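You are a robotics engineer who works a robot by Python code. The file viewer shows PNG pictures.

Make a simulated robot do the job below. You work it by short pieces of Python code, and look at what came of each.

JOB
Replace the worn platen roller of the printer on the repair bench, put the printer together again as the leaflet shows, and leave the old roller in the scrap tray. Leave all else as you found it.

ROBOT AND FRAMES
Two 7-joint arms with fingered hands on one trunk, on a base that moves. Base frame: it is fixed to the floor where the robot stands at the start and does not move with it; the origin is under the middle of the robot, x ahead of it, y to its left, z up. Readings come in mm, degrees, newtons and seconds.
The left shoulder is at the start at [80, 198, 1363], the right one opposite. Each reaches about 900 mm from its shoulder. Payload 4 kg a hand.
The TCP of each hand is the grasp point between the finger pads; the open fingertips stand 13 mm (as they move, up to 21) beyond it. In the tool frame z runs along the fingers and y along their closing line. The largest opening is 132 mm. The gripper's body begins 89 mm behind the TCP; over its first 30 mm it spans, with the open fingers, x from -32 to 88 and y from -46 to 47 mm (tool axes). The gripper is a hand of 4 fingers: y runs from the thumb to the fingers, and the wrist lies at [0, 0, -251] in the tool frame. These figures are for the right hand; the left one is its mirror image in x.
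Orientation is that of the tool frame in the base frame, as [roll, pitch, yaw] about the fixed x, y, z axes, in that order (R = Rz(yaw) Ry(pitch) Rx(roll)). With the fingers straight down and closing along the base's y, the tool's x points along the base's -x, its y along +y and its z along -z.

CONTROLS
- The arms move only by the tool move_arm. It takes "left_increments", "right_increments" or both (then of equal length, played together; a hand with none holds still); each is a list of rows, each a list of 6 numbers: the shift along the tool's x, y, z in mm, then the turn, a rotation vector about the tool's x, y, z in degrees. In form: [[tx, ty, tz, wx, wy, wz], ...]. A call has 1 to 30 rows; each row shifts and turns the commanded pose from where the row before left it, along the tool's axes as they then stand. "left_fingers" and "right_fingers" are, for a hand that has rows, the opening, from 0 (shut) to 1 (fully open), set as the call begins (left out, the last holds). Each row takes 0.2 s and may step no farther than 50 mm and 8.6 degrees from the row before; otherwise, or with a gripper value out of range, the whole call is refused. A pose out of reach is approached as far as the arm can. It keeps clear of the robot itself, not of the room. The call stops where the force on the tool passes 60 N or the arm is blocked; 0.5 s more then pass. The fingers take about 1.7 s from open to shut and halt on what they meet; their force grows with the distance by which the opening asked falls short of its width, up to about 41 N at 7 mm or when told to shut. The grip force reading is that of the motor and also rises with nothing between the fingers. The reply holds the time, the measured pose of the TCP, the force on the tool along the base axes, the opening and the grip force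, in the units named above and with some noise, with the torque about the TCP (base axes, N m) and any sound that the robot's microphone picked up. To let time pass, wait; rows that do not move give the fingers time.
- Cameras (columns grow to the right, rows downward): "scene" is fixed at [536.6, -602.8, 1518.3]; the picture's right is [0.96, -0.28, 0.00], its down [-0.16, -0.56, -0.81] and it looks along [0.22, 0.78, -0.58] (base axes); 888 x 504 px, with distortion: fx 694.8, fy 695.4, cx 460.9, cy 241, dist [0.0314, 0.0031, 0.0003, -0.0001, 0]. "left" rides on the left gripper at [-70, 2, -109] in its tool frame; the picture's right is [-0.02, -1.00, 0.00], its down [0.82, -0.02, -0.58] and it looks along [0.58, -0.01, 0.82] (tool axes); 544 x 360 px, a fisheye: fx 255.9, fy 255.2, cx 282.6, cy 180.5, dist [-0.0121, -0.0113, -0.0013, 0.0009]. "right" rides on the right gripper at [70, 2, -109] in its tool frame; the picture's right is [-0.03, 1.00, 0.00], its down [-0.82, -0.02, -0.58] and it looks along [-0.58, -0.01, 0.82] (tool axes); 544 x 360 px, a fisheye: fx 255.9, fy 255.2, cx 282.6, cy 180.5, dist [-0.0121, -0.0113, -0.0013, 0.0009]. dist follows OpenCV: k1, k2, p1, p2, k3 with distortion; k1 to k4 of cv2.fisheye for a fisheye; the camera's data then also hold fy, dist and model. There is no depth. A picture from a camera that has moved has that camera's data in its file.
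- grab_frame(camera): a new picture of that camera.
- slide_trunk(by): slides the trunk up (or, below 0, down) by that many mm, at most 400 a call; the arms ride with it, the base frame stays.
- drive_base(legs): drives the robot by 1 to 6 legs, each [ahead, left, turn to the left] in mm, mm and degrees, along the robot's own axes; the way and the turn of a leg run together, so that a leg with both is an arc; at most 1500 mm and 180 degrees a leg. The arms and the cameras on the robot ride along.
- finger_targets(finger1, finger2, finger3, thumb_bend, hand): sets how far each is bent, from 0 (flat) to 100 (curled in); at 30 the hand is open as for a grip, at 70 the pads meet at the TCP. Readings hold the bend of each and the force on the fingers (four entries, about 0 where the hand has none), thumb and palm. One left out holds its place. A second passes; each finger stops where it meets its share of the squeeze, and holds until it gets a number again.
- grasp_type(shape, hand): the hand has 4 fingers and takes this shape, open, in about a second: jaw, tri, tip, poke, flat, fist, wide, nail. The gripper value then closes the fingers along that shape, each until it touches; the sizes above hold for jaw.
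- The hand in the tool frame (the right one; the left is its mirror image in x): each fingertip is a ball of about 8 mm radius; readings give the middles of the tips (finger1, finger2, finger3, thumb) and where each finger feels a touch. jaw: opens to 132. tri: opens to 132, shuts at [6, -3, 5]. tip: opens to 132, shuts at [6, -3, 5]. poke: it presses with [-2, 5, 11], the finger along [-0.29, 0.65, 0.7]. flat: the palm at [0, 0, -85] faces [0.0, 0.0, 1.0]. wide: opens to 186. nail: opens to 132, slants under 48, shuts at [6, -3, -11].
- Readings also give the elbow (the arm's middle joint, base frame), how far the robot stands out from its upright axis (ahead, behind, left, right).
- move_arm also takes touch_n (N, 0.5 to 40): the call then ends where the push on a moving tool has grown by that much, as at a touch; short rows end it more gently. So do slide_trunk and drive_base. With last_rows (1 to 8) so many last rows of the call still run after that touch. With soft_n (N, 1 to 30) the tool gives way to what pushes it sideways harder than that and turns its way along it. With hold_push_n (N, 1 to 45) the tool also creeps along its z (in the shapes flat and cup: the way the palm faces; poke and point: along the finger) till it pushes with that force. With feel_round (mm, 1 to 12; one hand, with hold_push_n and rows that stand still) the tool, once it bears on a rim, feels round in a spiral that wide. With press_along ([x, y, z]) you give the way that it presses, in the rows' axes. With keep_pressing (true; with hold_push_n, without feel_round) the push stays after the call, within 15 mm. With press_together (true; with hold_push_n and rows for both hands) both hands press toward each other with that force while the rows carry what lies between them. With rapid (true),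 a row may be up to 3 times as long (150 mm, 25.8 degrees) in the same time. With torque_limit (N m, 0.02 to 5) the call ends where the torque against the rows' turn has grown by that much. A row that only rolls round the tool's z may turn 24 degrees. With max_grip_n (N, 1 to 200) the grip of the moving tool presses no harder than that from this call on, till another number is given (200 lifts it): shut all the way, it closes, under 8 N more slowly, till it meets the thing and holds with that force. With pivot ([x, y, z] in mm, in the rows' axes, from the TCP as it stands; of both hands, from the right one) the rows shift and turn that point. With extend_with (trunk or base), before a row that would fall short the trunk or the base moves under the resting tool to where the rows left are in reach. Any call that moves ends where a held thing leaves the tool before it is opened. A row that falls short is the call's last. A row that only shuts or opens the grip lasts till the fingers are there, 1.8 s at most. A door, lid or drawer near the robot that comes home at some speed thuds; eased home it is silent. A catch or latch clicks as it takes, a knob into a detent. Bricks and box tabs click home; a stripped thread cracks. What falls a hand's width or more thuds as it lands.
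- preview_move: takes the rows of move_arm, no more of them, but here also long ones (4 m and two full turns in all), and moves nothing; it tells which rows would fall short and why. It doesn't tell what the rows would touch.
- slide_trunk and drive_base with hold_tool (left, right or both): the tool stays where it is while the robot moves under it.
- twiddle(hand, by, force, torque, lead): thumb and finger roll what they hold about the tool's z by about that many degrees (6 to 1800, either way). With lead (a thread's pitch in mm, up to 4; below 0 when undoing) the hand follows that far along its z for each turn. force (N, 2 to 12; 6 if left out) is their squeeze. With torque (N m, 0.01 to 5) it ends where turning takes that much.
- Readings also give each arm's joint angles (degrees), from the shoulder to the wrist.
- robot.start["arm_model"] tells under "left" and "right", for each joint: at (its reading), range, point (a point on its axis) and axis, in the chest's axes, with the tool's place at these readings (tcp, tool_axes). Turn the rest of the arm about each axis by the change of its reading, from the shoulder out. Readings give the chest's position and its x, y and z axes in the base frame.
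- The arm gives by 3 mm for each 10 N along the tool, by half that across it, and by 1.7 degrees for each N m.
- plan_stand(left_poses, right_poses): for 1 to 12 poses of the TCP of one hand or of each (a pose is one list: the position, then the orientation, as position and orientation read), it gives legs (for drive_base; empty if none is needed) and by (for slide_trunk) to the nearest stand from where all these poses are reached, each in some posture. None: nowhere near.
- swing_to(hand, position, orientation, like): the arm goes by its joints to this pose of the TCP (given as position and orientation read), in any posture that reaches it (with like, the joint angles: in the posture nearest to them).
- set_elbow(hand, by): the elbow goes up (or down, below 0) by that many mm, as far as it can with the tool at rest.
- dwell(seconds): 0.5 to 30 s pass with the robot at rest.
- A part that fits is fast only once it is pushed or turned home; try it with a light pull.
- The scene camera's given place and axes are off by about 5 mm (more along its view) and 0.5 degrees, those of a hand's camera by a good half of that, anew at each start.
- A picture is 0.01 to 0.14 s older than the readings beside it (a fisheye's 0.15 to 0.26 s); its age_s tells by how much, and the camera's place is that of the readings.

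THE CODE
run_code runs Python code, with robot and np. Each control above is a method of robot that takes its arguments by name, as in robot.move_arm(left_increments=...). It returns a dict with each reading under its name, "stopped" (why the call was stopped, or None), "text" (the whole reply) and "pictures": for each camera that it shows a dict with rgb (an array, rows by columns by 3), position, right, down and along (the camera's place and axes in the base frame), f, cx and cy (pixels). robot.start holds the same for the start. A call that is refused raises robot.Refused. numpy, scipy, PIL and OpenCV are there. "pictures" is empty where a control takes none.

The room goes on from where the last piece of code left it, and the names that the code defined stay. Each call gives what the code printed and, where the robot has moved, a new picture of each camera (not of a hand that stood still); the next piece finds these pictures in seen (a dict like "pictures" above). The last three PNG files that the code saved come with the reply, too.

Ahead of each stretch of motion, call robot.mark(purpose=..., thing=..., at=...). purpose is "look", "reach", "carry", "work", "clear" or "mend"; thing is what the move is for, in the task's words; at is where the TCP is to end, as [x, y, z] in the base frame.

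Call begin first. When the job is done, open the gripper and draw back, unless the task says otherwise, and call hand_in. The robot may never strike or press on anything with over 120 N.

Request:
begin()

```text
The code runs in /workdir/runs/start0.
clock: 0.0
left_position: [400.7, 326.9, 1024.3]
left_orientation: [179.9, 0.0, -179.9]
left_wrist_force: [-0.6, 0.4, 0.0]
left_moment: [0.0, -0.02, 0.01]
left_width: 132.3
left_grip_force: 0.0
left_shape: jaw
left_bend: [30.0, 30.0, 30.0, 30.0]
left_finger forces: [0.0, 0.1, 0.0, 0.1, 0.1, 0.1]
left_fingertips: [[-17.8, 74.2, 5.0], [18.0, 74.0, 5.1], [18.5, -73.3, 5.3], [-18.7, -74.4, 5.8]]
left_joint angles: [22.0, -38.6, 95.1, 60.5, 70.4, -159.8, 138.4]
left_elbow: [127.2, 222.0, 1167.9]
right_position: [382.7, -70.1, 996.0]
right_orientation: [-179.9, 0.0, 179.9]
right_wrist_force: [-0.1, 0.1, 0.1]
right_moment: [0.01, 0.01, 0.01]
right_width: 131.8
right_grip_force: 0.0
right_shape: jaw
right_bend: [30.0, 30.0, 30.0, 30.0]
right_finger forces: [0.0, 0.0, 0.0, 0.0, 0.0, 0.0]
right_fingertips: [[17.8, 73.8, 5.2], [-17.9, 73.7, 4.3], [-17.7, -74.4, 5.2], [17.7, -73.5, 5.9]]
right_joint angles: [-22.9, -38.0, 82.7, 73.4, 105.8, 163.9, 38.7]
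right_elbow: [117.8, -182.1, 1138.3]
trunk travel left (down, up): [-773.0, 67.0]
robot x, y, heading: [-1.0, -1.5, 0.0]
stands out: [495.0, 275.0, 410.0, 311.0]
chest position: [2.2, 0.3, 1363.1]
chest axes: [[1.0, 0.0, -0.0012], [0.0, 1.0, -0.0005], [0.0012, 0.0005, 1.0]]
at 0 s; pictures: scene, right, left
```

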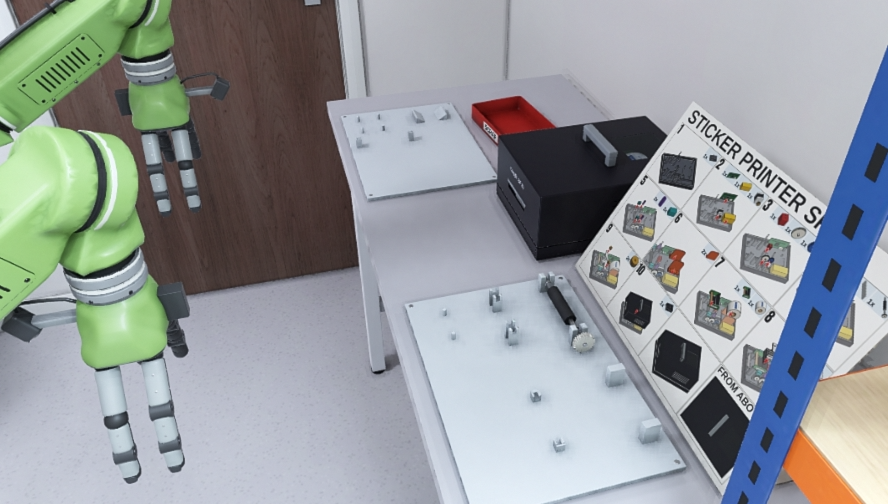

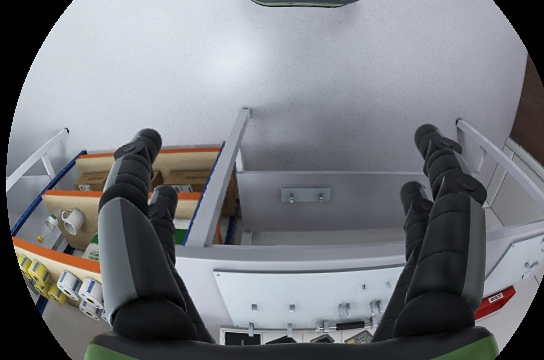

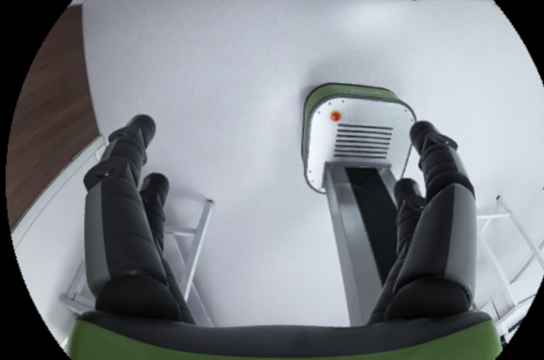

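```python
from PIL import Image
import cv2, json
print(robot.start.keys())
p=robot.start['pictures']
for k,v in p.items():
    print(k,{a:(b if a!='rgb' else b.shape) for a,b in v.items()})
im=Image.fromarray(p['scene']['rgb'])
im.crop((560,90,888,504)).resize((328*4,414*4),Image.LANCZOS).save('a.png')
im.crop((320,60,700,280)).resize((380*4,220*4),Image.LANCZOS).save('b.png')
im.crop((390,250,700,504)).resize((310*4,254*4),Image.LANCZOS).save('c.png')
print(robot.start['arm_model'])
```

```text
dict_keys(['stopped', 'text', 'clock', 'left_position', 'left_orientation', 'left_wrist_force', 'left_moment', 'left_width', 'left_grip_force', 'left_shape', 'left_bend', 'left_finger forces', 'left_fingertips', 'left_joint angles', 'left_elbow', 'right_position', 'right_orientation', 'right_wrist_force', 'right_moment', 'right_width', 'right_grip_force', 'right_shape', 'right_bend', 'right_finger forces', 'right_fingertips', 'right_joint angles', 'right_elbow', 'trunk travel left (down, up)', 'robot x, y, heading', 'stands out', 'chest position', 'chest axes', 'pictures', 'arm_model'])
scene {'position': array([ 536.6, -602.8, 1518.3]), 'right': array([ 0.9613, -0.2757,  0.    ]), 'down': array([-0.1609, -0.561 , -0.812 ]), 'along': array([ 0.2238,  0.7805, -0.5837]), 'f': 694.8, 'cx': 460.9, 'cy': 241.0, 'fy': 695.4, 'dist': array([ 0.0314,  0.0031,  0.0003, -0.0001,  0.    ]), 'model': 'radial', 'age_s': 0.019, 'rgb': (504, 888, 3)}
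right {'position': array([ 312.7,  -68.9, 1106.3]), 'right': array([ 2.690e-02,  9.997e-01, -7.000e-04]), 'down': array([ 0.8173, -0.0216,  0.5759]), 'along': array([ 0.5756, -0.0161, -0.8175]), 'f': 255.9, 'cx': 282.6, 'cy': 180.5, 'fy': 255.2, 'dist': array([-0.0121, -0.0113, -0.0013,  0.0009]), 'model': 'fisheye', 'age_s': 0.195, 'rgb': (360, 544, 3)}
left {'position': array([ 469.4,  329.5, 1132.1]), 'right': array([ 0.0233, -0.9997, -0.0016]), 'down': array([-0.8165, -0.02  ,  0.5769]), 'along': array([-0.5769, -0.0121, -0.8168]), 'f': 255.9, 'cx': 282.6, 'cy': 180.5, 'fy': 255.2, 'dist': array([-0.0121, -0.0113, -0.0013,  0.0009]), 'model': 'fisheye', 'age_s': 0.241, 'rgb': (360, 544, 3)}
{'left': {'at': [21.97, -38.59, 95.15, 60.54, 70.36, -159.83, 138.38], 'range': [[-107.0, 107.0], [-66.0, 124.0], [-26.0, 95.0], [2.0, 147.0], [-164.0, 164.0], [-164.0, 164.0], [-172.0, 172.0]], 'point': [[78.2, 196.9, 100.4], [78.3, 196.9, 0.3], [-18.7, 157.8, -131.1], [129.8, 217.7, -193.4], [225.6, 256.3, -180.8], [396.8, 325.4, -86.1], [396.9, 325.5, -156.1]], 'axis': [[-0.0012, -0.0005, 1.0], [0.3742, -0.9274, 0.0], [0.3742, -0.9274, 0.0], [0.3742, -0.9274, 0.0], [-0.825, -0.3329, -0.4566], [-0.6491, -0.5758, 0.4971], [-0.0027, -0.0022, 1.0]], 'slides': [False, False, False, False, False, False, False], 'tcp': [397.4, 326.0, -337.4], 'tool_axes': [[-1.0, 0.0007, -0.0027], [0.0007, 1.0, 0.0022], [0.0027, 0.0022, -1.0]]}, 'right': {'at': [-22.86, -38.01, 82.69, 73.4, 105.82, 163.87, 38.68], 'range': [[-107.0, 107.0], [-66.0, 124.0], [-26.0, 95.0], [2.0, 147.0], [-164.0, 164.0], [-164.0, 164.0], [-172.0, 172.0]], 'point': [[78.2, -198.2, 100.2], [78.3, -198.2, 0.1], [-16.8, -238.3, -132.3], [115.7, -182.4, -226.2], [210.7, -142.3, -211.9], [379.3, -71.3, -114.0], [379.4, -71.2,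 -184.0]], 'axis': [[0.0012, 0.0005, -1.0], [0.3885, -0.9215, 0.0001], [0.3885, -0.9215, 0.0001], [0.3885, -0.9215, 0.0001], [0.8124, 0.3425, 0.4719], [0.677, 0.5415, -0.4986], [0.0018, 0.0007, -1.0]], 'slides': [False, False, False, False, False, False, False], 'tcp': [379.7, -71.1, -365.3], 'tool_axes': [[-1.0, 0.0001, -0.0018], [0.0001, 1.0, 0.0007], [0.0018, 0.0007, -1.0]]}}
at 0 s; pictures: a.png, b.png, c.png
```

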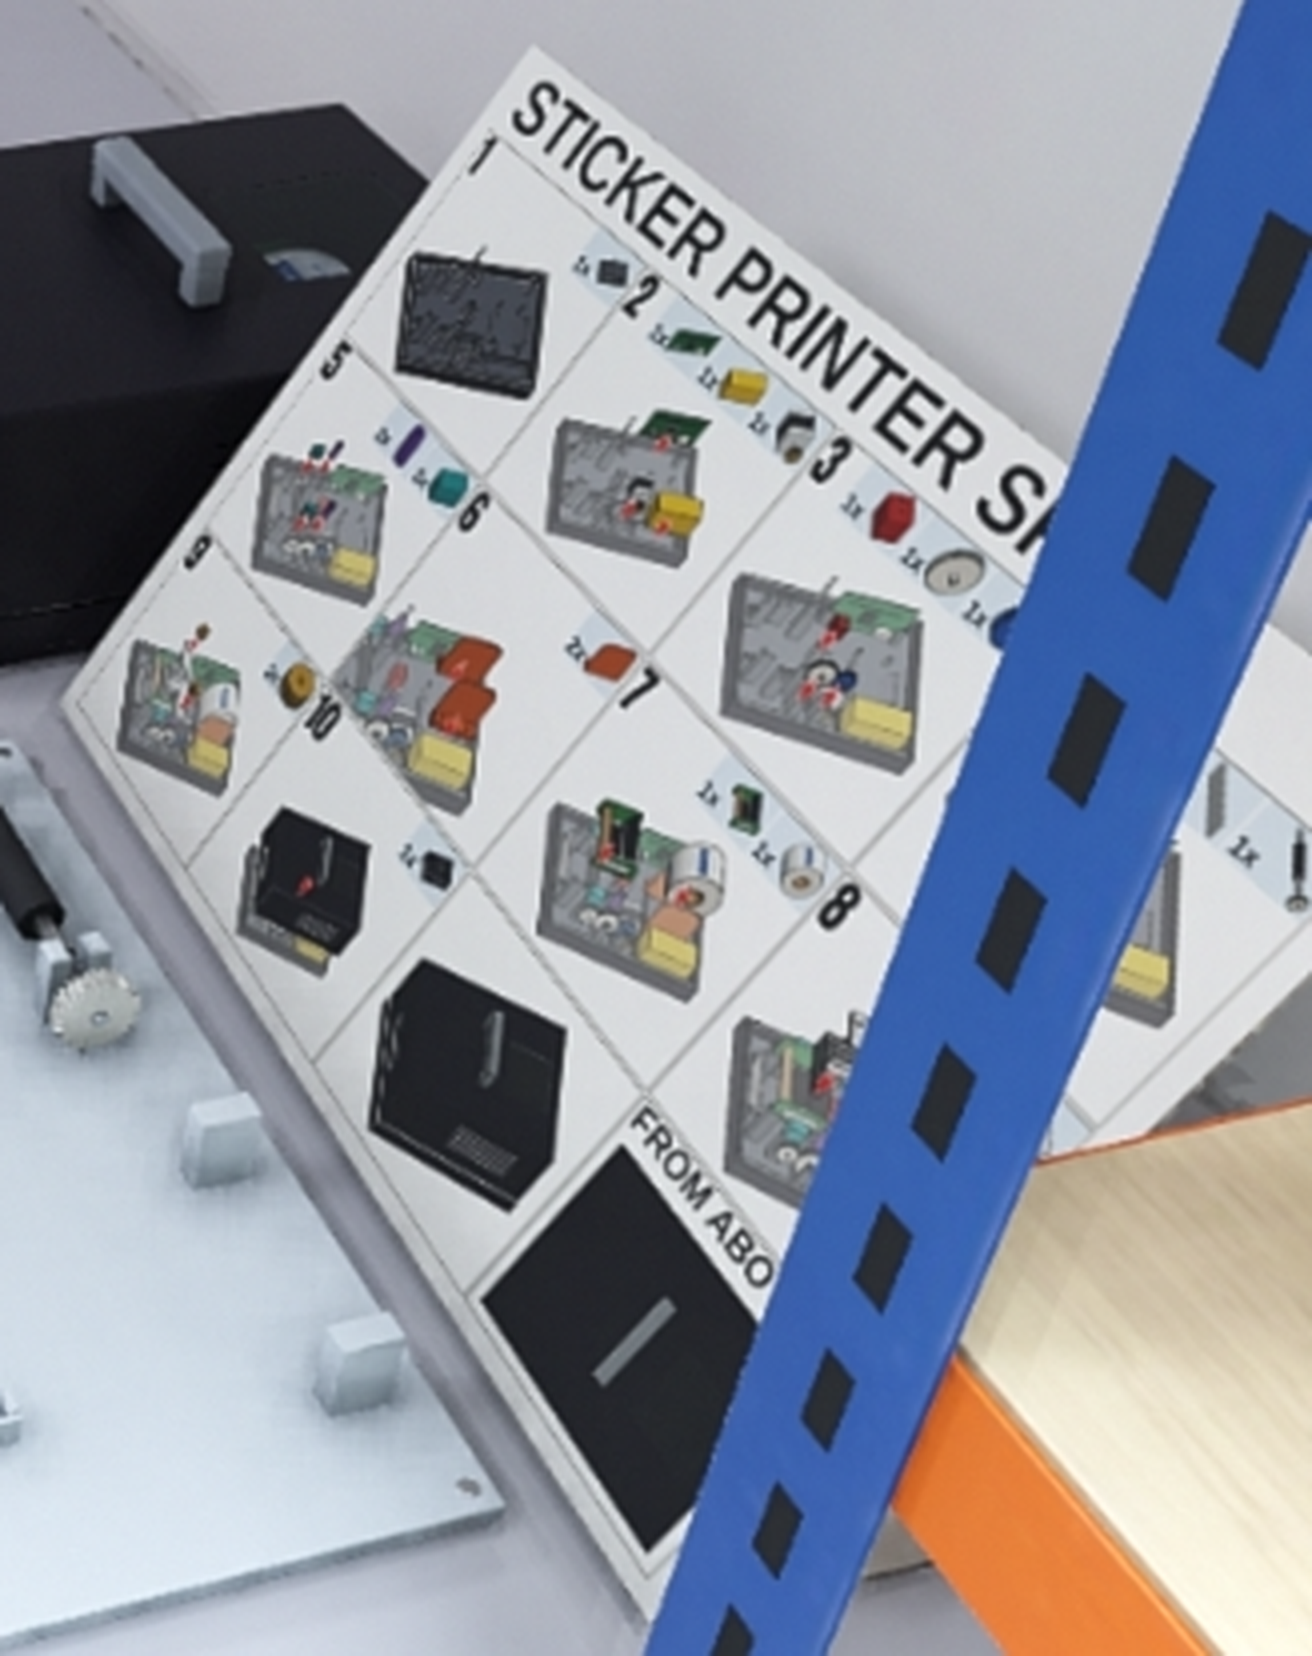

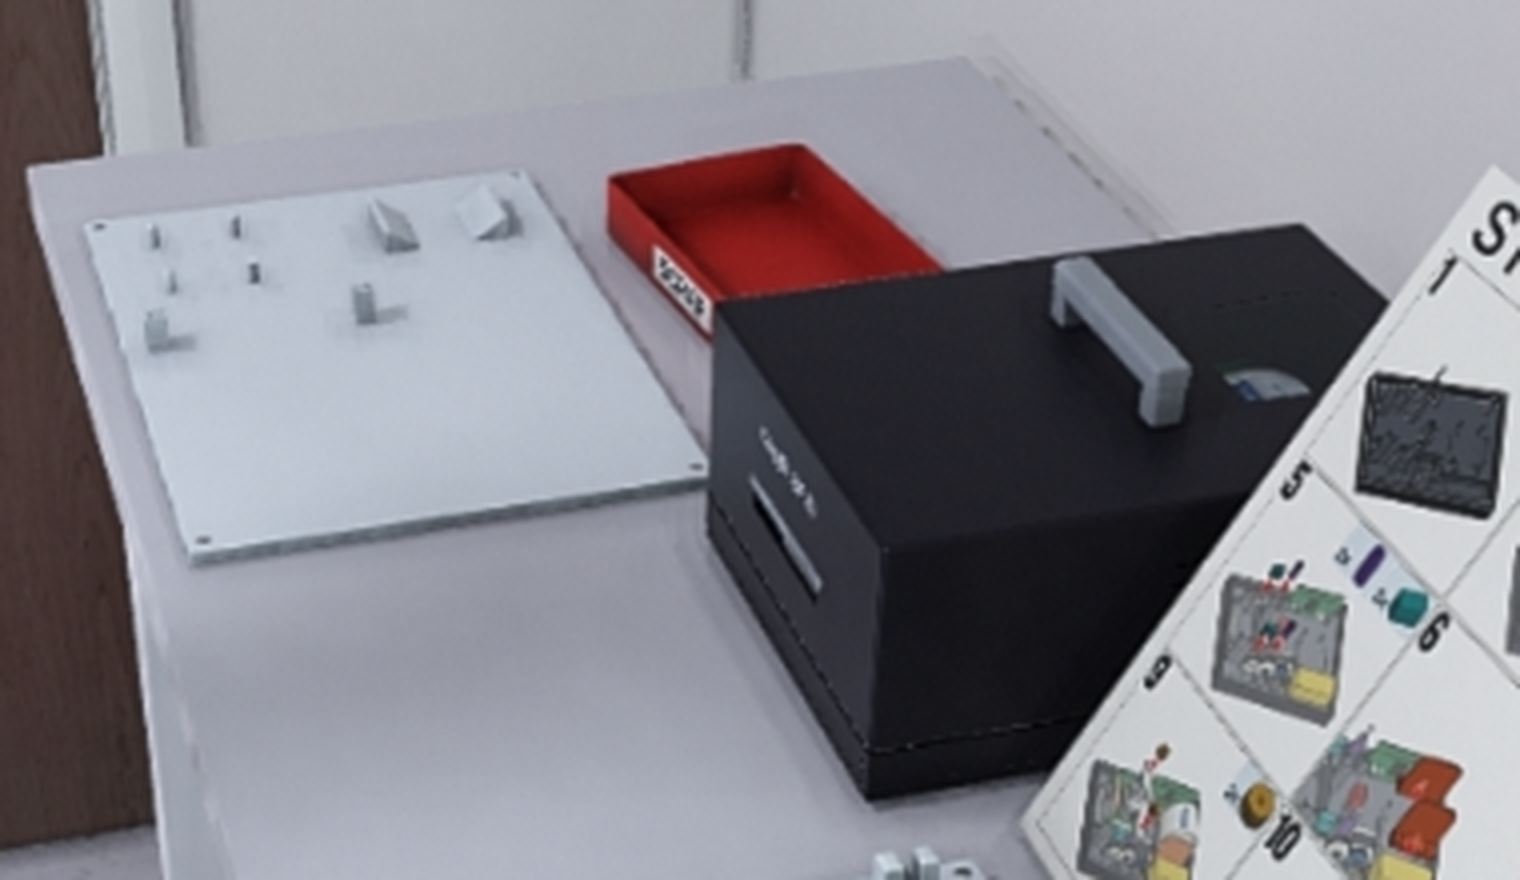

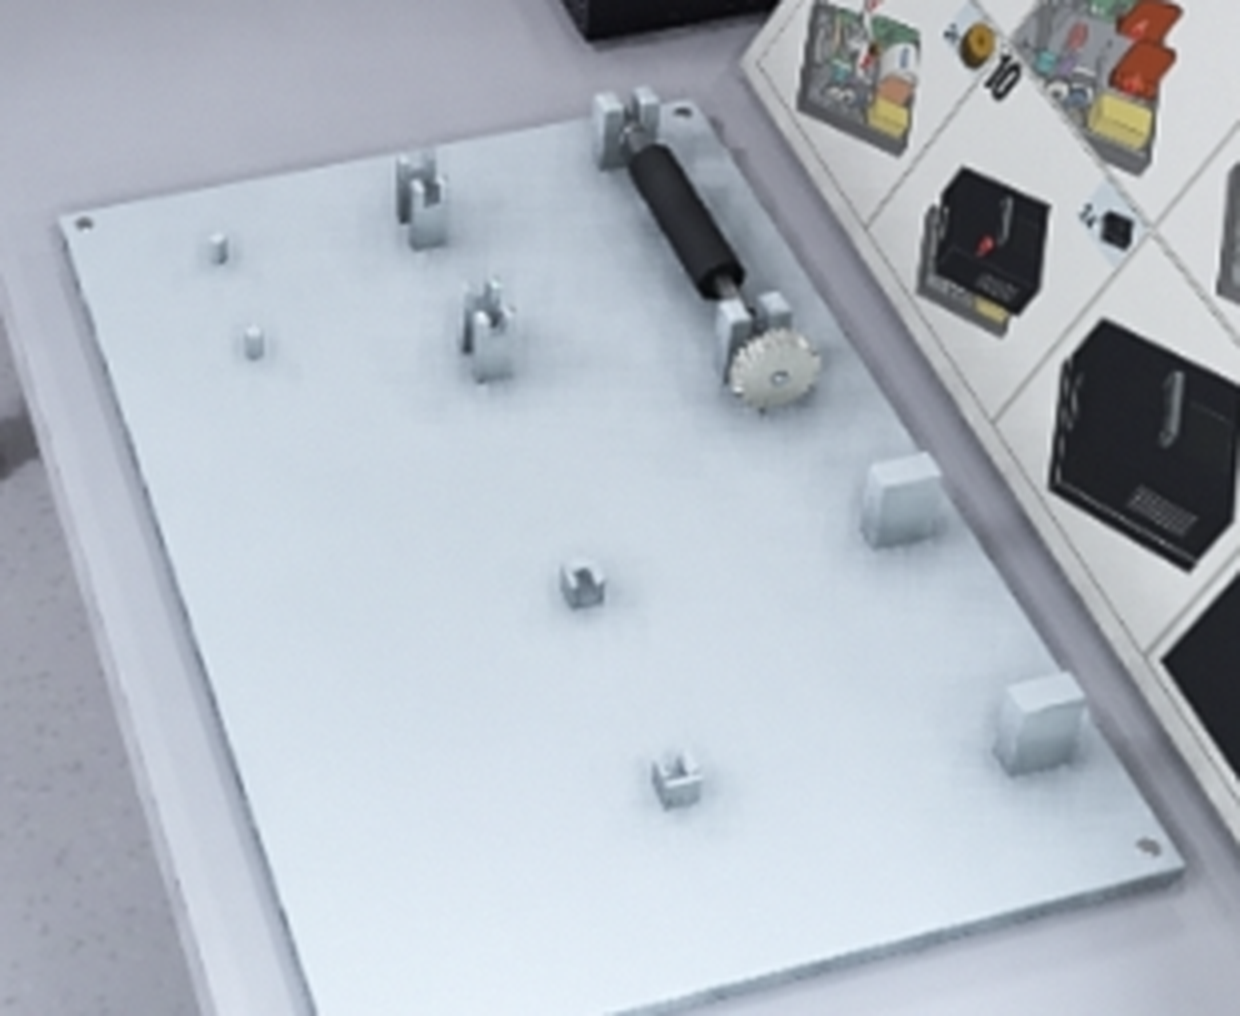

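```python
from scipy.spatial.transform import Rotation as Rot
np.set_printoptions(precision=1,suppress=True,linewidth=160)
def camR(c): return np.stack([c['right'],c['down'],c['along']],1)
def Kmat(c): return np.array([[c['f'],0,c['cx']],[0,c['fy'],c['cy']],[0,0,1.]])
def ray(c,u,v):
    pt=np.array([[[u,v]]],float)
    if c['model']=='fisheye':
        x=(u-c['cx'])/c['f']; y=(v-c['cy'])/c['fy']; td=np.hypot(x,y); k=c['dist']; t=td
        for i in range(20):
            t=td/(1+k[0]*t**2+k[1]*t**4+k[2]*t**6+k[3]*t**8)
        d=np.array([x/td*np.sin(t),y/td*np.sin(t),np.cos(t)]) if td>1e-9 else np.array([0,0,1.])
    else:
        n=cv2.undistortPoints(pt,Kmat(c),np.array(c['dist']))[0,0]
        d=np.array([n[0],n[1],1.])
    d=camR(c)@d
    return np.array(c['position'],float),d/np.linalg.norm(d)
def proj(c,P):
    P=np.atleast_2d(np.array(P,float)); q=(P-c['position'])@camR(c)
    k=c['dist']
    if c['model']=='fisheye':
        r=np.hypot(q[:,0],q[:,1]); t=np.arctan2(r,q[:,2])
        td=t*(1+k[0]*t**2+k[1]*t**4+k[2]*t**6+k[3]*t**8); s=td/np.maximum(r,1e-9)
        x=q[:,0]*s;y=q[:,1]*s
    else:
        x=q[:,0]/q[:,2];y=q[:,1]/q[:,2];r2=x*x+y*y
        f=1+k[0]*r2+k[1]*r2**2+k[4]*r2**3
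        x,y=x*f+2*k[2]*x*y+k[3]*(r2+2*x*x),y*f+k[2]*(r2+2*y*y)+2*k[3]*x*y
    return np.stack([x*c['f']+c['cx'],y*c['fy']+c['cy']],1)
def onz(c,u,v,z):
    o,d=ray(c,u,v); return o+d*(z-o[2])/d[2]
def tri(*obs):
    A=np.zeros((3,3));b=np.zeros(3);rs=[]
    for c,u,v in obs:
        o,d=ray(c,u,v);M=np.eye(3)-np.outer(d,d);A+=M;b+=M@o;rs.append((o,M))
    P=np.linalg.solve(A,b)
    return P,[round(float(np.linalg.norm(M@(P-o))),1) for o,M in rs]
def grab(cam,n=1):
    fs=[]
    for i in range(n):
        r=robot.grab_frame(camera=cam); c=dict(r['pictures'][cam]); fs.append(c['rgb'].astype(np.float32))
    c['rgb']=np.clip(np.mean(fs,0)+.5,0,255).astype(np.uint8); c['f32']=np.mean(fs,0)
    return c
def crop(c,box,s,name,grid=0,gamma=1.0):
    rgb=c['rgb'] if isinstance(c,dict) else c
    if gamma!=1.0: rgb=(255*(rgb/255.)**gamma).astype(np.uint8)
    x0,y0,x1,y1=box
    a=np.array(Image.fromarray(rgb).crop(box).resize((int((x1-x0)*s),int((y1-y0)*s)),Image.BICUBIC))
    if grid:
        for x in range((x0//grid+1)*grid,x1,grid):
            X=int((x-x0+.5)*s); cv2.line(a,(X,0),(X,8),(255,0,0),1); cv2.putText(a,str(x),(X-12,20),0,0.4,(255,0,0),1)
        for y in range((y0//grid+1)*grid,y1,grid):
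            Y=int((y-y0+.5)*s); cv2.line(a,(0,Y),(8,Y),(255,0,0),1); cv2.putText(a,str(y),(10,Y+4),0,0.4,(255,0,0),1)
    Image.fromarray(a).save(name)
S0=grab('scene',8); R0=grab('right',6); L0=grab('left',2)
crop(R0,(180,230,544,360),4,'a.png',20)
crop(S0,(320,60,888,504),2.5,'b.png',20)
```

```text
at 0 s; pictures: a.png, b.png
```

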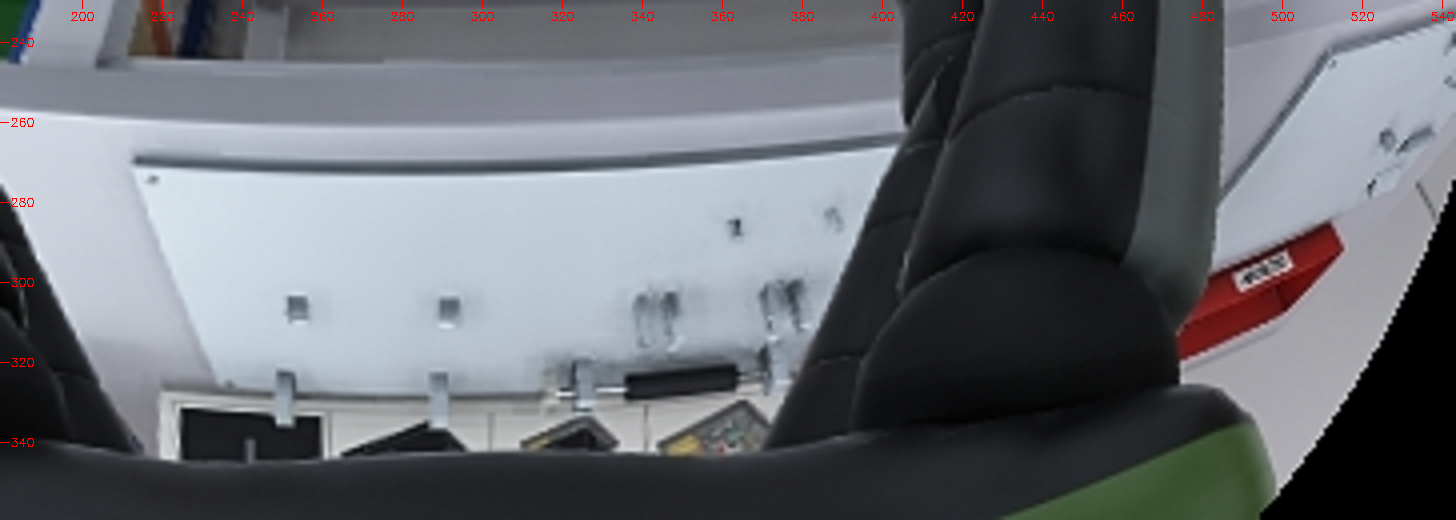

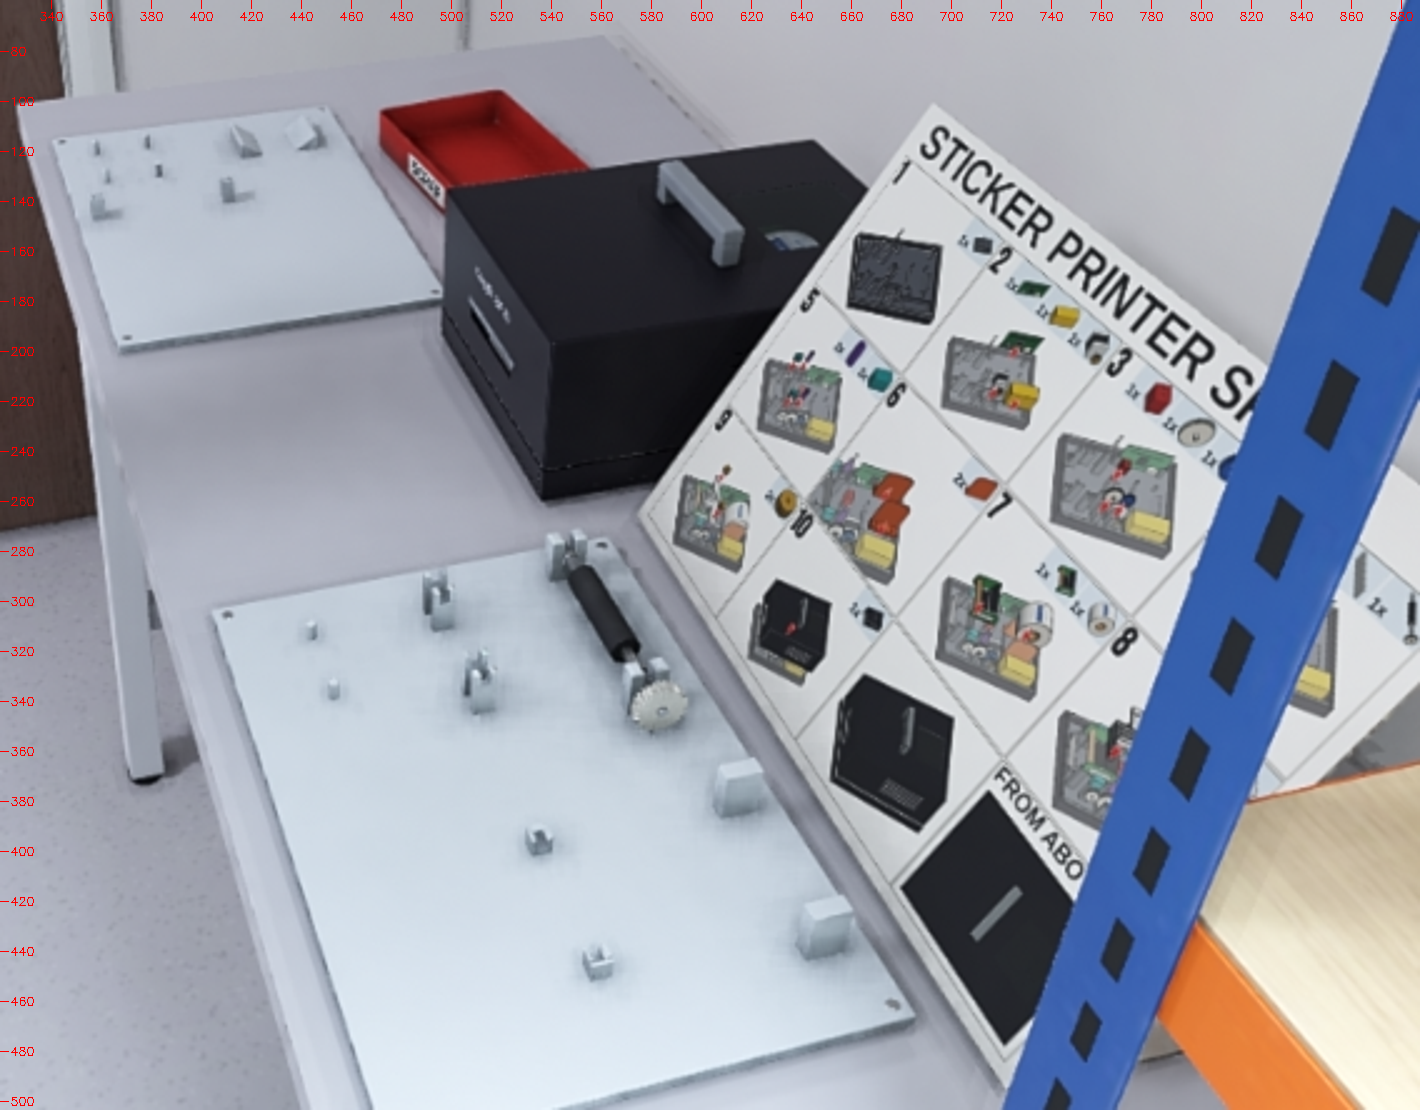

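```python
print(tri((S0,677,461),(R0,237,325.5)))
print(tri((S0,444,311),(R0,388,284)))
print(tri((S0,453,335),(R0,363.5,286)))
print(tri((S0,535,395),(R0,291.5,306)))
print(tri((S0,558.5,443),(R0,253.5,306)))
print(tri((S0,370.3,194.5),(R0,512,245)))
for z in (850,):
  for n,(u,v) in dict(p1a=(410,305),p1b=(560,277.5),p1c=(677,461),p2a=(370.3,194.5),p2b=(493.5,176),p2c=(344,116),p2d=(448.5,104),pr1=(537,259),pr2=(497,195),t1=(326.5,101.5),t2=(561,74),leaf=(575,267),leaf2=(720,494)).items():
    print(n,onz(S0,u,v,z))
```

```text
(array([ 904. , -196.8,  866.8]), [2.9, 2.9])
(array([717.2, 113.9, 871.3]), [4.2, 4.2])
(array([717.1,  65.3, 869.3]), [4.0, 4.0])
(array([785.5, -65.7, 868.2]), [2.4, 2.4])
(array([ 785. , -141.4,  869.2]), [1.8, 1.8])
(array([669.6, 441.5, 873.1]), [2.0, 2.0])
p1a [677.3 157.6 850. ]
p1b [912.6 156.7 850. ]
p1c [ 911.3 -189.4  850. ]
p2a [674.6 475.1 850. ]
p2b [910.3 476.3 850. ]
p2c [675.8 812.3 850. ]
p2d [912.3 809.5 850. ]
pr1 [895.7 210.4 850. ]
pr2 [895.2 410.1 850. ]
t1 [648.5 898.2 850. ]
t2 [1224.5  900.5  850. ]
leaf [945.3 174.7 850. ]
leaf2 [ 934.  -239.7  850. ]
at 0 s; pictures: none, as the robot has not moved
```

```python
S0=grab('scene',20)
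def warp_plane(c,O,ex,ey,w,h,s,gamma=1.0):
    us,vs=np.meshgrid(np.arange(int(w*s))/s,np.arange(int(h*s))/s)
    P=np.array(O)+us.reshape(-1,1)*np.array(ex)+vs.reshape(-1,1)*np.array(ey)
    uv=proj(c,P).astype(np.float32)
    src=c.get('f32',c['rgb'].astype(np.float32)).astype(np.float32)
    o=cv2.remap(src,uv[:,0].reshape(us.shape),uv[:,1].reshape(us.shape),cv2.INTER_CUBIC)
    o=np.clip(o,0,255)
    return (255*(o/255)**gamma).astype(np.uint8)
A=onz(S0,575,267,860);B=onz(S0,720,494,860)
print(A,B)
o,d=ray(S0,693,101)
T=o+d*(A[1]-o[1])/d[1];print(T)
ey=(A-T);h=np.linalg.norm(ey);ey/=h;ex=np.array([0,-1,0.])
W=warp_plane(S0,T,ex,ey,430,h,3.5)
Image.fromarray(W).save('a.png')
crop(R0,(180,80,480,260),4,'b.png',20)
```

```text
[939.2 163.  860. ] [ 928.  -245.1  860. ]
[1086.8  163.  1116. ]
at 0 s; pictures: a.png, b.png
```

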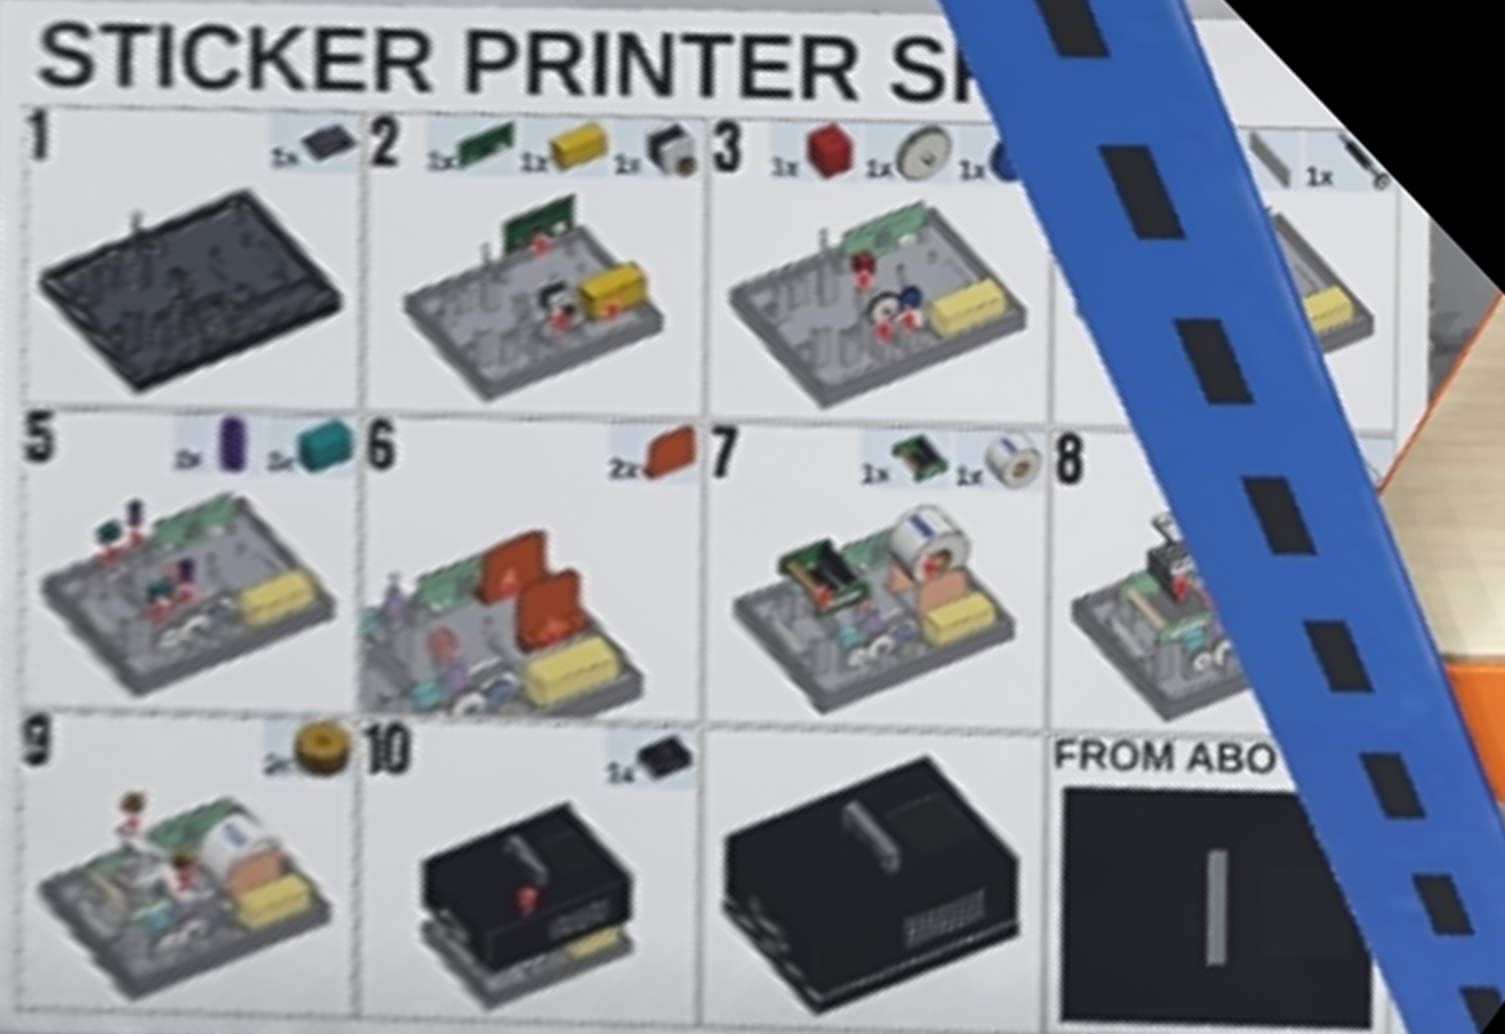

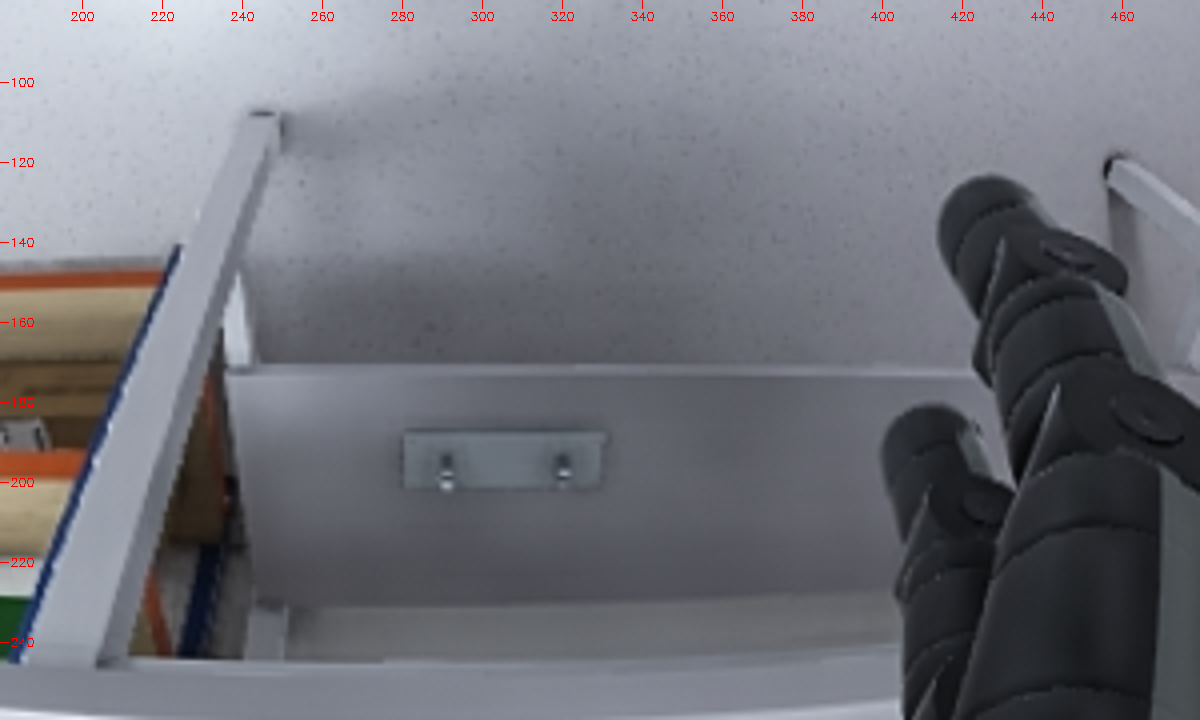

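```python
def topview(c,x0,x1,y0,y1,z,s,name,grid=50,gamma=1.0):
    # up = +x, left = +y
    W=warp_plane(c,[x1,y1,z],[0,-1,0],[-1,0,0],y1-y0,x1-x0,s,gamma).copy()
    for x in range(int(np.ceil(x0/grid))*grid,int(x1)+1,grid):
        Y=int((x1-x)*s); cv2.line(W,(0,Y),(12,Y),(255,0,0),1); cv2.putText(W,str(x),(14,Y+4),0,0.4,(255,0,0),1)
        for y in range(int(np.ceil(y0/grid))*grid,int(y1)+1,grid):
            X=int((y1-y)*s); cv2.drawMarker(W,(X,Y),(255,0,0),cv2.MARKER_CROSS,5,1)
    for y in range(int(np.ceil(y0/grid))*grid,int(y1)+1,grid):
        X=int((y1-y)*s); cv2.line(W,(X,0),(X,12),(255,0,0),1); cv2.putText(W,str(y),(X-12,24),0,0.4,(255,0,0),1)
    if name: Image.fromarray(W).save(name)
    return W
topview(S0,600,1260,-300,920,862,1.3,'a.png')
crop(S0,(330,90,510,210),8,'b.png',10)
crop(S0,(480,100,700,270),6,'c.png',10,0.55)
# shelf & base
for uv in [(240,172),(400,172),(245,231)]:
    for z in (150,250,350): print(uv,z,onz(R0,*uv,z))
print('leg',onz(R0,245,108,0),onz(R0,457,120,0))
for uv in [(310,100),(360,85),(405,105),(305,180),(418,140)]:
    print(uv,onz(L0,*uv,0),onz(L0,*uv,250))
```

```text
(240, 172) 150 [ 933.9 -278.6  150. ]
(240, 172) 250 [ 869.  -256.7  250. ]
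(240, 172) 350 [ 804.  -234.7  350. ]
(400, 172) 150 [950.8 479.  150. ]
(400, 172) 250 [884.  421.7 250. ]
(400, 172) 350 [817.3 364.4 350. ]
(245, 231) 150 [1317.9 -301.5  150. ]
(245, 231) 250 [1212.7 -277.2  250. ]
(245, 231) 350 [1107.6 -252.9  350. ]
leg [ 683.4 -250.5    0. ] [714.7 864.8   0. ]
(310, 100) [124.8 198.    0. ] [200.9 227.  250. ]
(360, 85) [215.2 -29.1   0. ] [271.3  50.1 250. ]
(405, 105) [ 142.3 -281.     0. ] [ 214.5 -146.2  250. ]
(305, 180) [-323.9  191.4    0. ] [-148.7  221.9  250. ]
(418, 140) [ -44.2 -411.3    0. ] [  69.2 -247.7  250. ]
at 0 s; pictures: a.png, b.png, c.png
```

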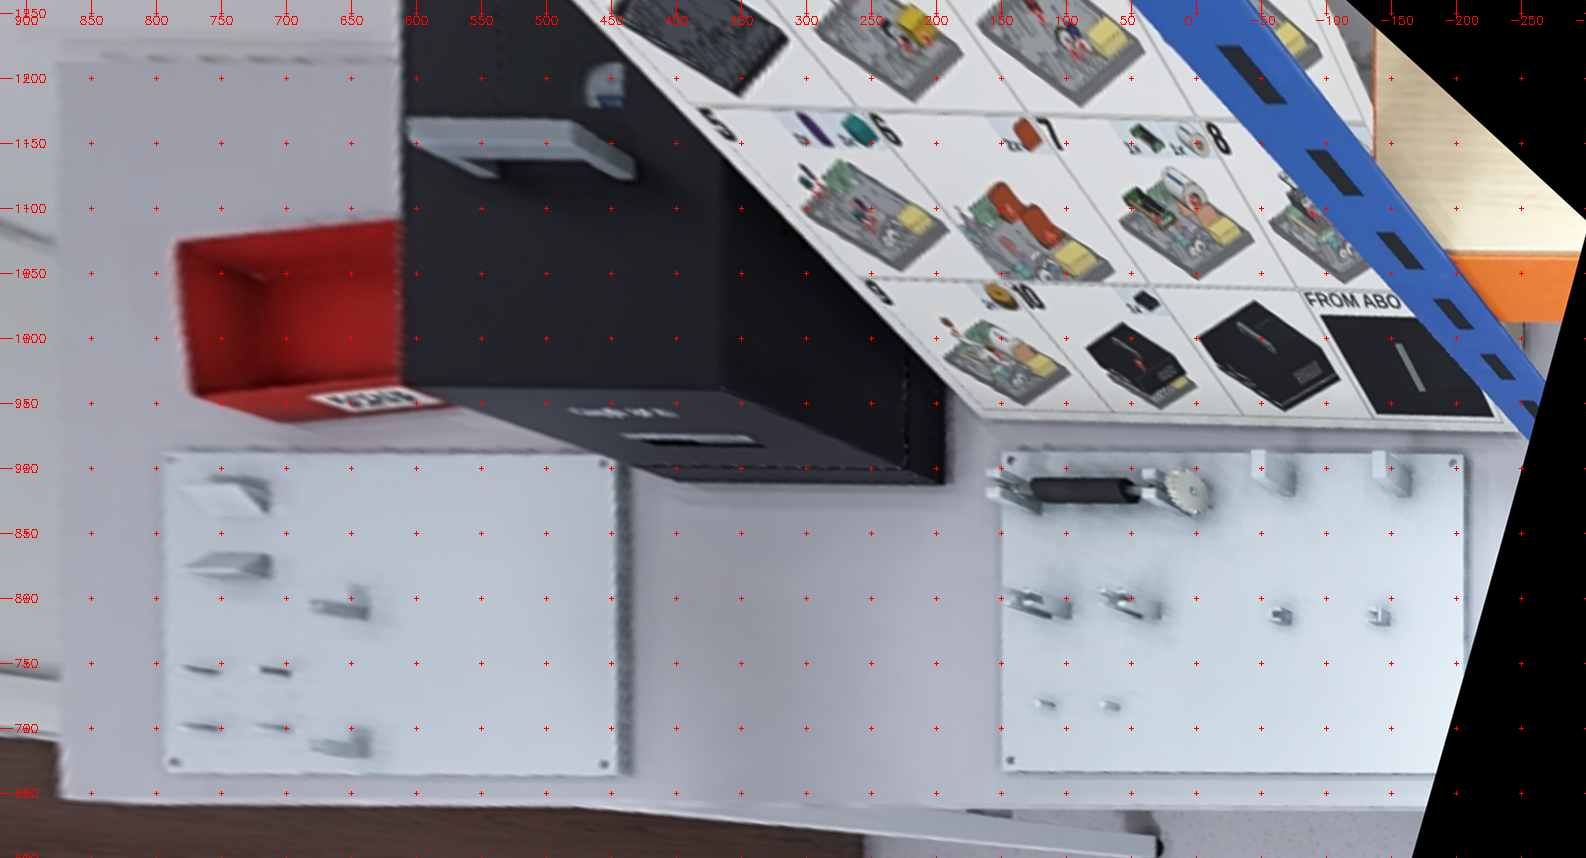

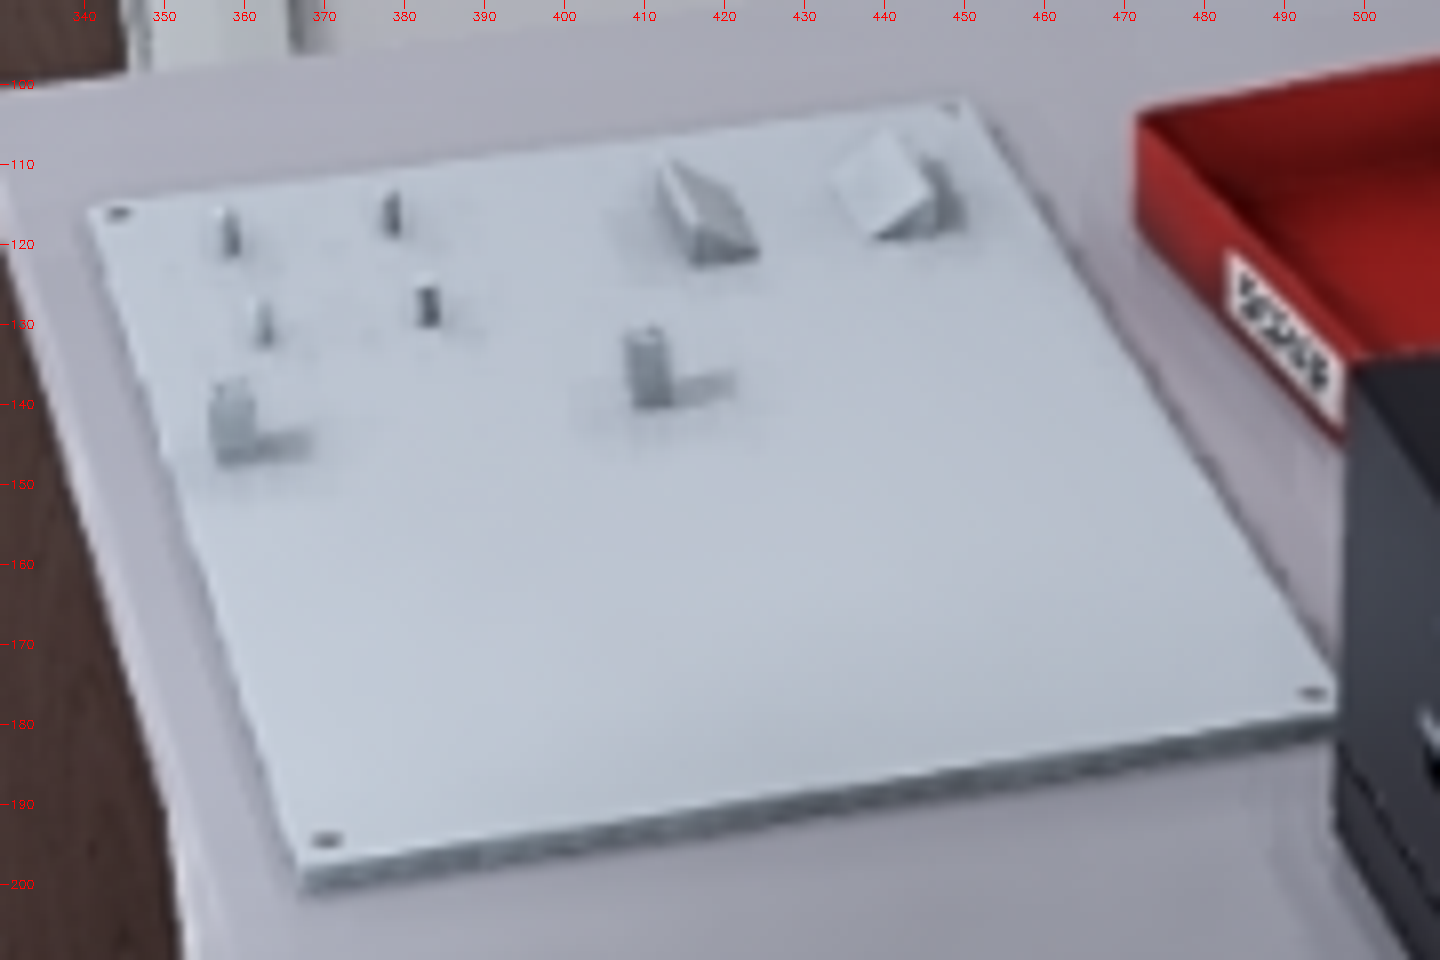

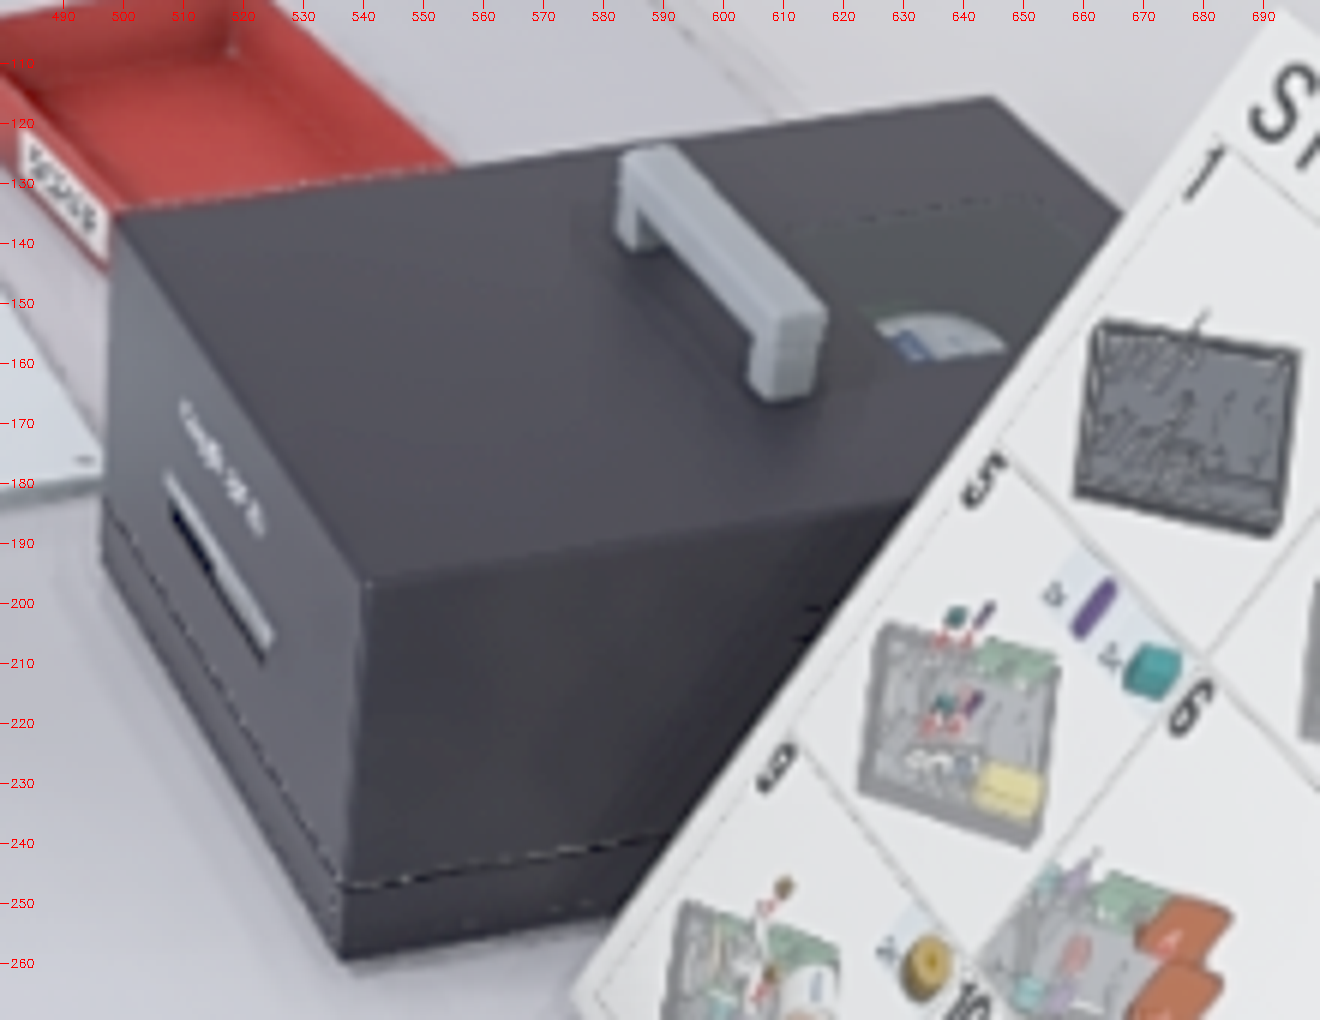

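```python
def onplane(c,u,v,ax,val):
    o,d=ray(c,u,v); return o+d*(val-o[ax])/d[ax]
zt=860
a=onz(S0,537,259.5,zt);b=onz(S0,496.5,194,zt);print(a,b)
print('seam',onplane(S0,537.3,247,1,a[1]),'top',onplane(S0,540.5,196.5,1,a[1]))
ztop=onplane(S0,540.5,196.5,1,a[1])[2]
for n,uv in dict(fl=(498.5,135),bl=(645,115.5),hfoot1=(606.5,166.3),hfoot2=(615,165),hfar=(584.5,141),hfar0=(604.5,162)).items(): print(n,onz(S0,*uv,ztop))
hy=onz(S0,606.5,166.3,ztop)[1]
h=onplane(S0,608.5,152.3,1,hy);print('htop',h,onplane(S0,617,151.3,1,hy),onz(S0,583.3,124.5,h[2]),onz(S0,592,123.3,h[2]))
# kinematics
AM=robot.start['arm_model']
def fk(hand,q,full=False):
    m=AM[hand];R=np.eye(3);t=np.zeros(3);pts=[];axs=[]
    for i in range(7):
        p=np.array(m['point'][i]);ax=np.array(m['axis'][i]);ax=ax/np.linalg.norm(ax)
        pts.append(R@p+t);axs.append(R@ax)
        Ri=Rot.from_rotvec(ax*np.radians(q[i]-m['at'][i])).as_matrix()
        t=t+R@(p-Ri@p);R=R@Ri
    P=R@np.array(m['tcp'])+t;Rt=R@np.array(m['tool_axes']).T
    return (P,Rt,np.array(pts),np.array(axs)) if full else (P,Rt)
def Rdown(yaw,tilt=None):
    # yaw 180 = start orientation
    return Rot.from_euler('xyz',[180,0,yaw],degrees=True).as_matrix()
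from scipy.optimize import least_squares
def ik(hand,P,R,q0,chest):
    m=AM[hand];lo=np.array(m['range'])[:,0];hi=np.array(m['range'])[:,1]
    q0=np.clip(q0,lo+.01,hi-.01)
    def f(q):
        p,r=fk(hand,q)
        return np.r_[p+chest-P,Rot.from_matrix(r@R.T).as_rotvec()*300,(q-q0)*0.01]
    s=least_squares(f,q0,bounds=(lo,hi))
    return s.x,np.linalg.norm(s.fun[:6])
print(fk('right',AM['right']['at']))
print(Rdown(180),Rdown(90),Rdown(-90))
```

```text
[889.8 197.  860. ] [890.  398.4 860. ]
seam [888.6 197.  884.5] top [887.3 197.  976.4]
fl [890.4 399.8 976.4]
bl [1164.1  398.6  976.4]
hfoot1 [1019.1  251.6  976.4]
hfoot2 [1033.7  251.7  976.4]
hfar [1021.2  339.4  976.4]
hfar0 [1022.1  265.   976.4]
htop [1019.2  251.6 1001.1] [1033.6  251.6 1000.7] [1021.3  350.8 1001.1] [1037.   350.9 1001.1]
(array([ 379.7,  -71.1, -365.3]), array([[-1.,  0.,  0.],
       [ 0.,  1.,  0.],
       [-0.,  0., -1.]]))
[[-1.  0.  0.]
 [ 0.  1.  0.]
 [ 0.  0. -1.]] [[ 0.  1.  0.]
 [ 1. -0. -0.]
 [ 0.  0. -1.]] [[ 0. -1. -0.]
 [-1. -0. -0.]
 [ 0.  0. -1.]]
at 0 s; pictures: none, as the robot has not moved
```

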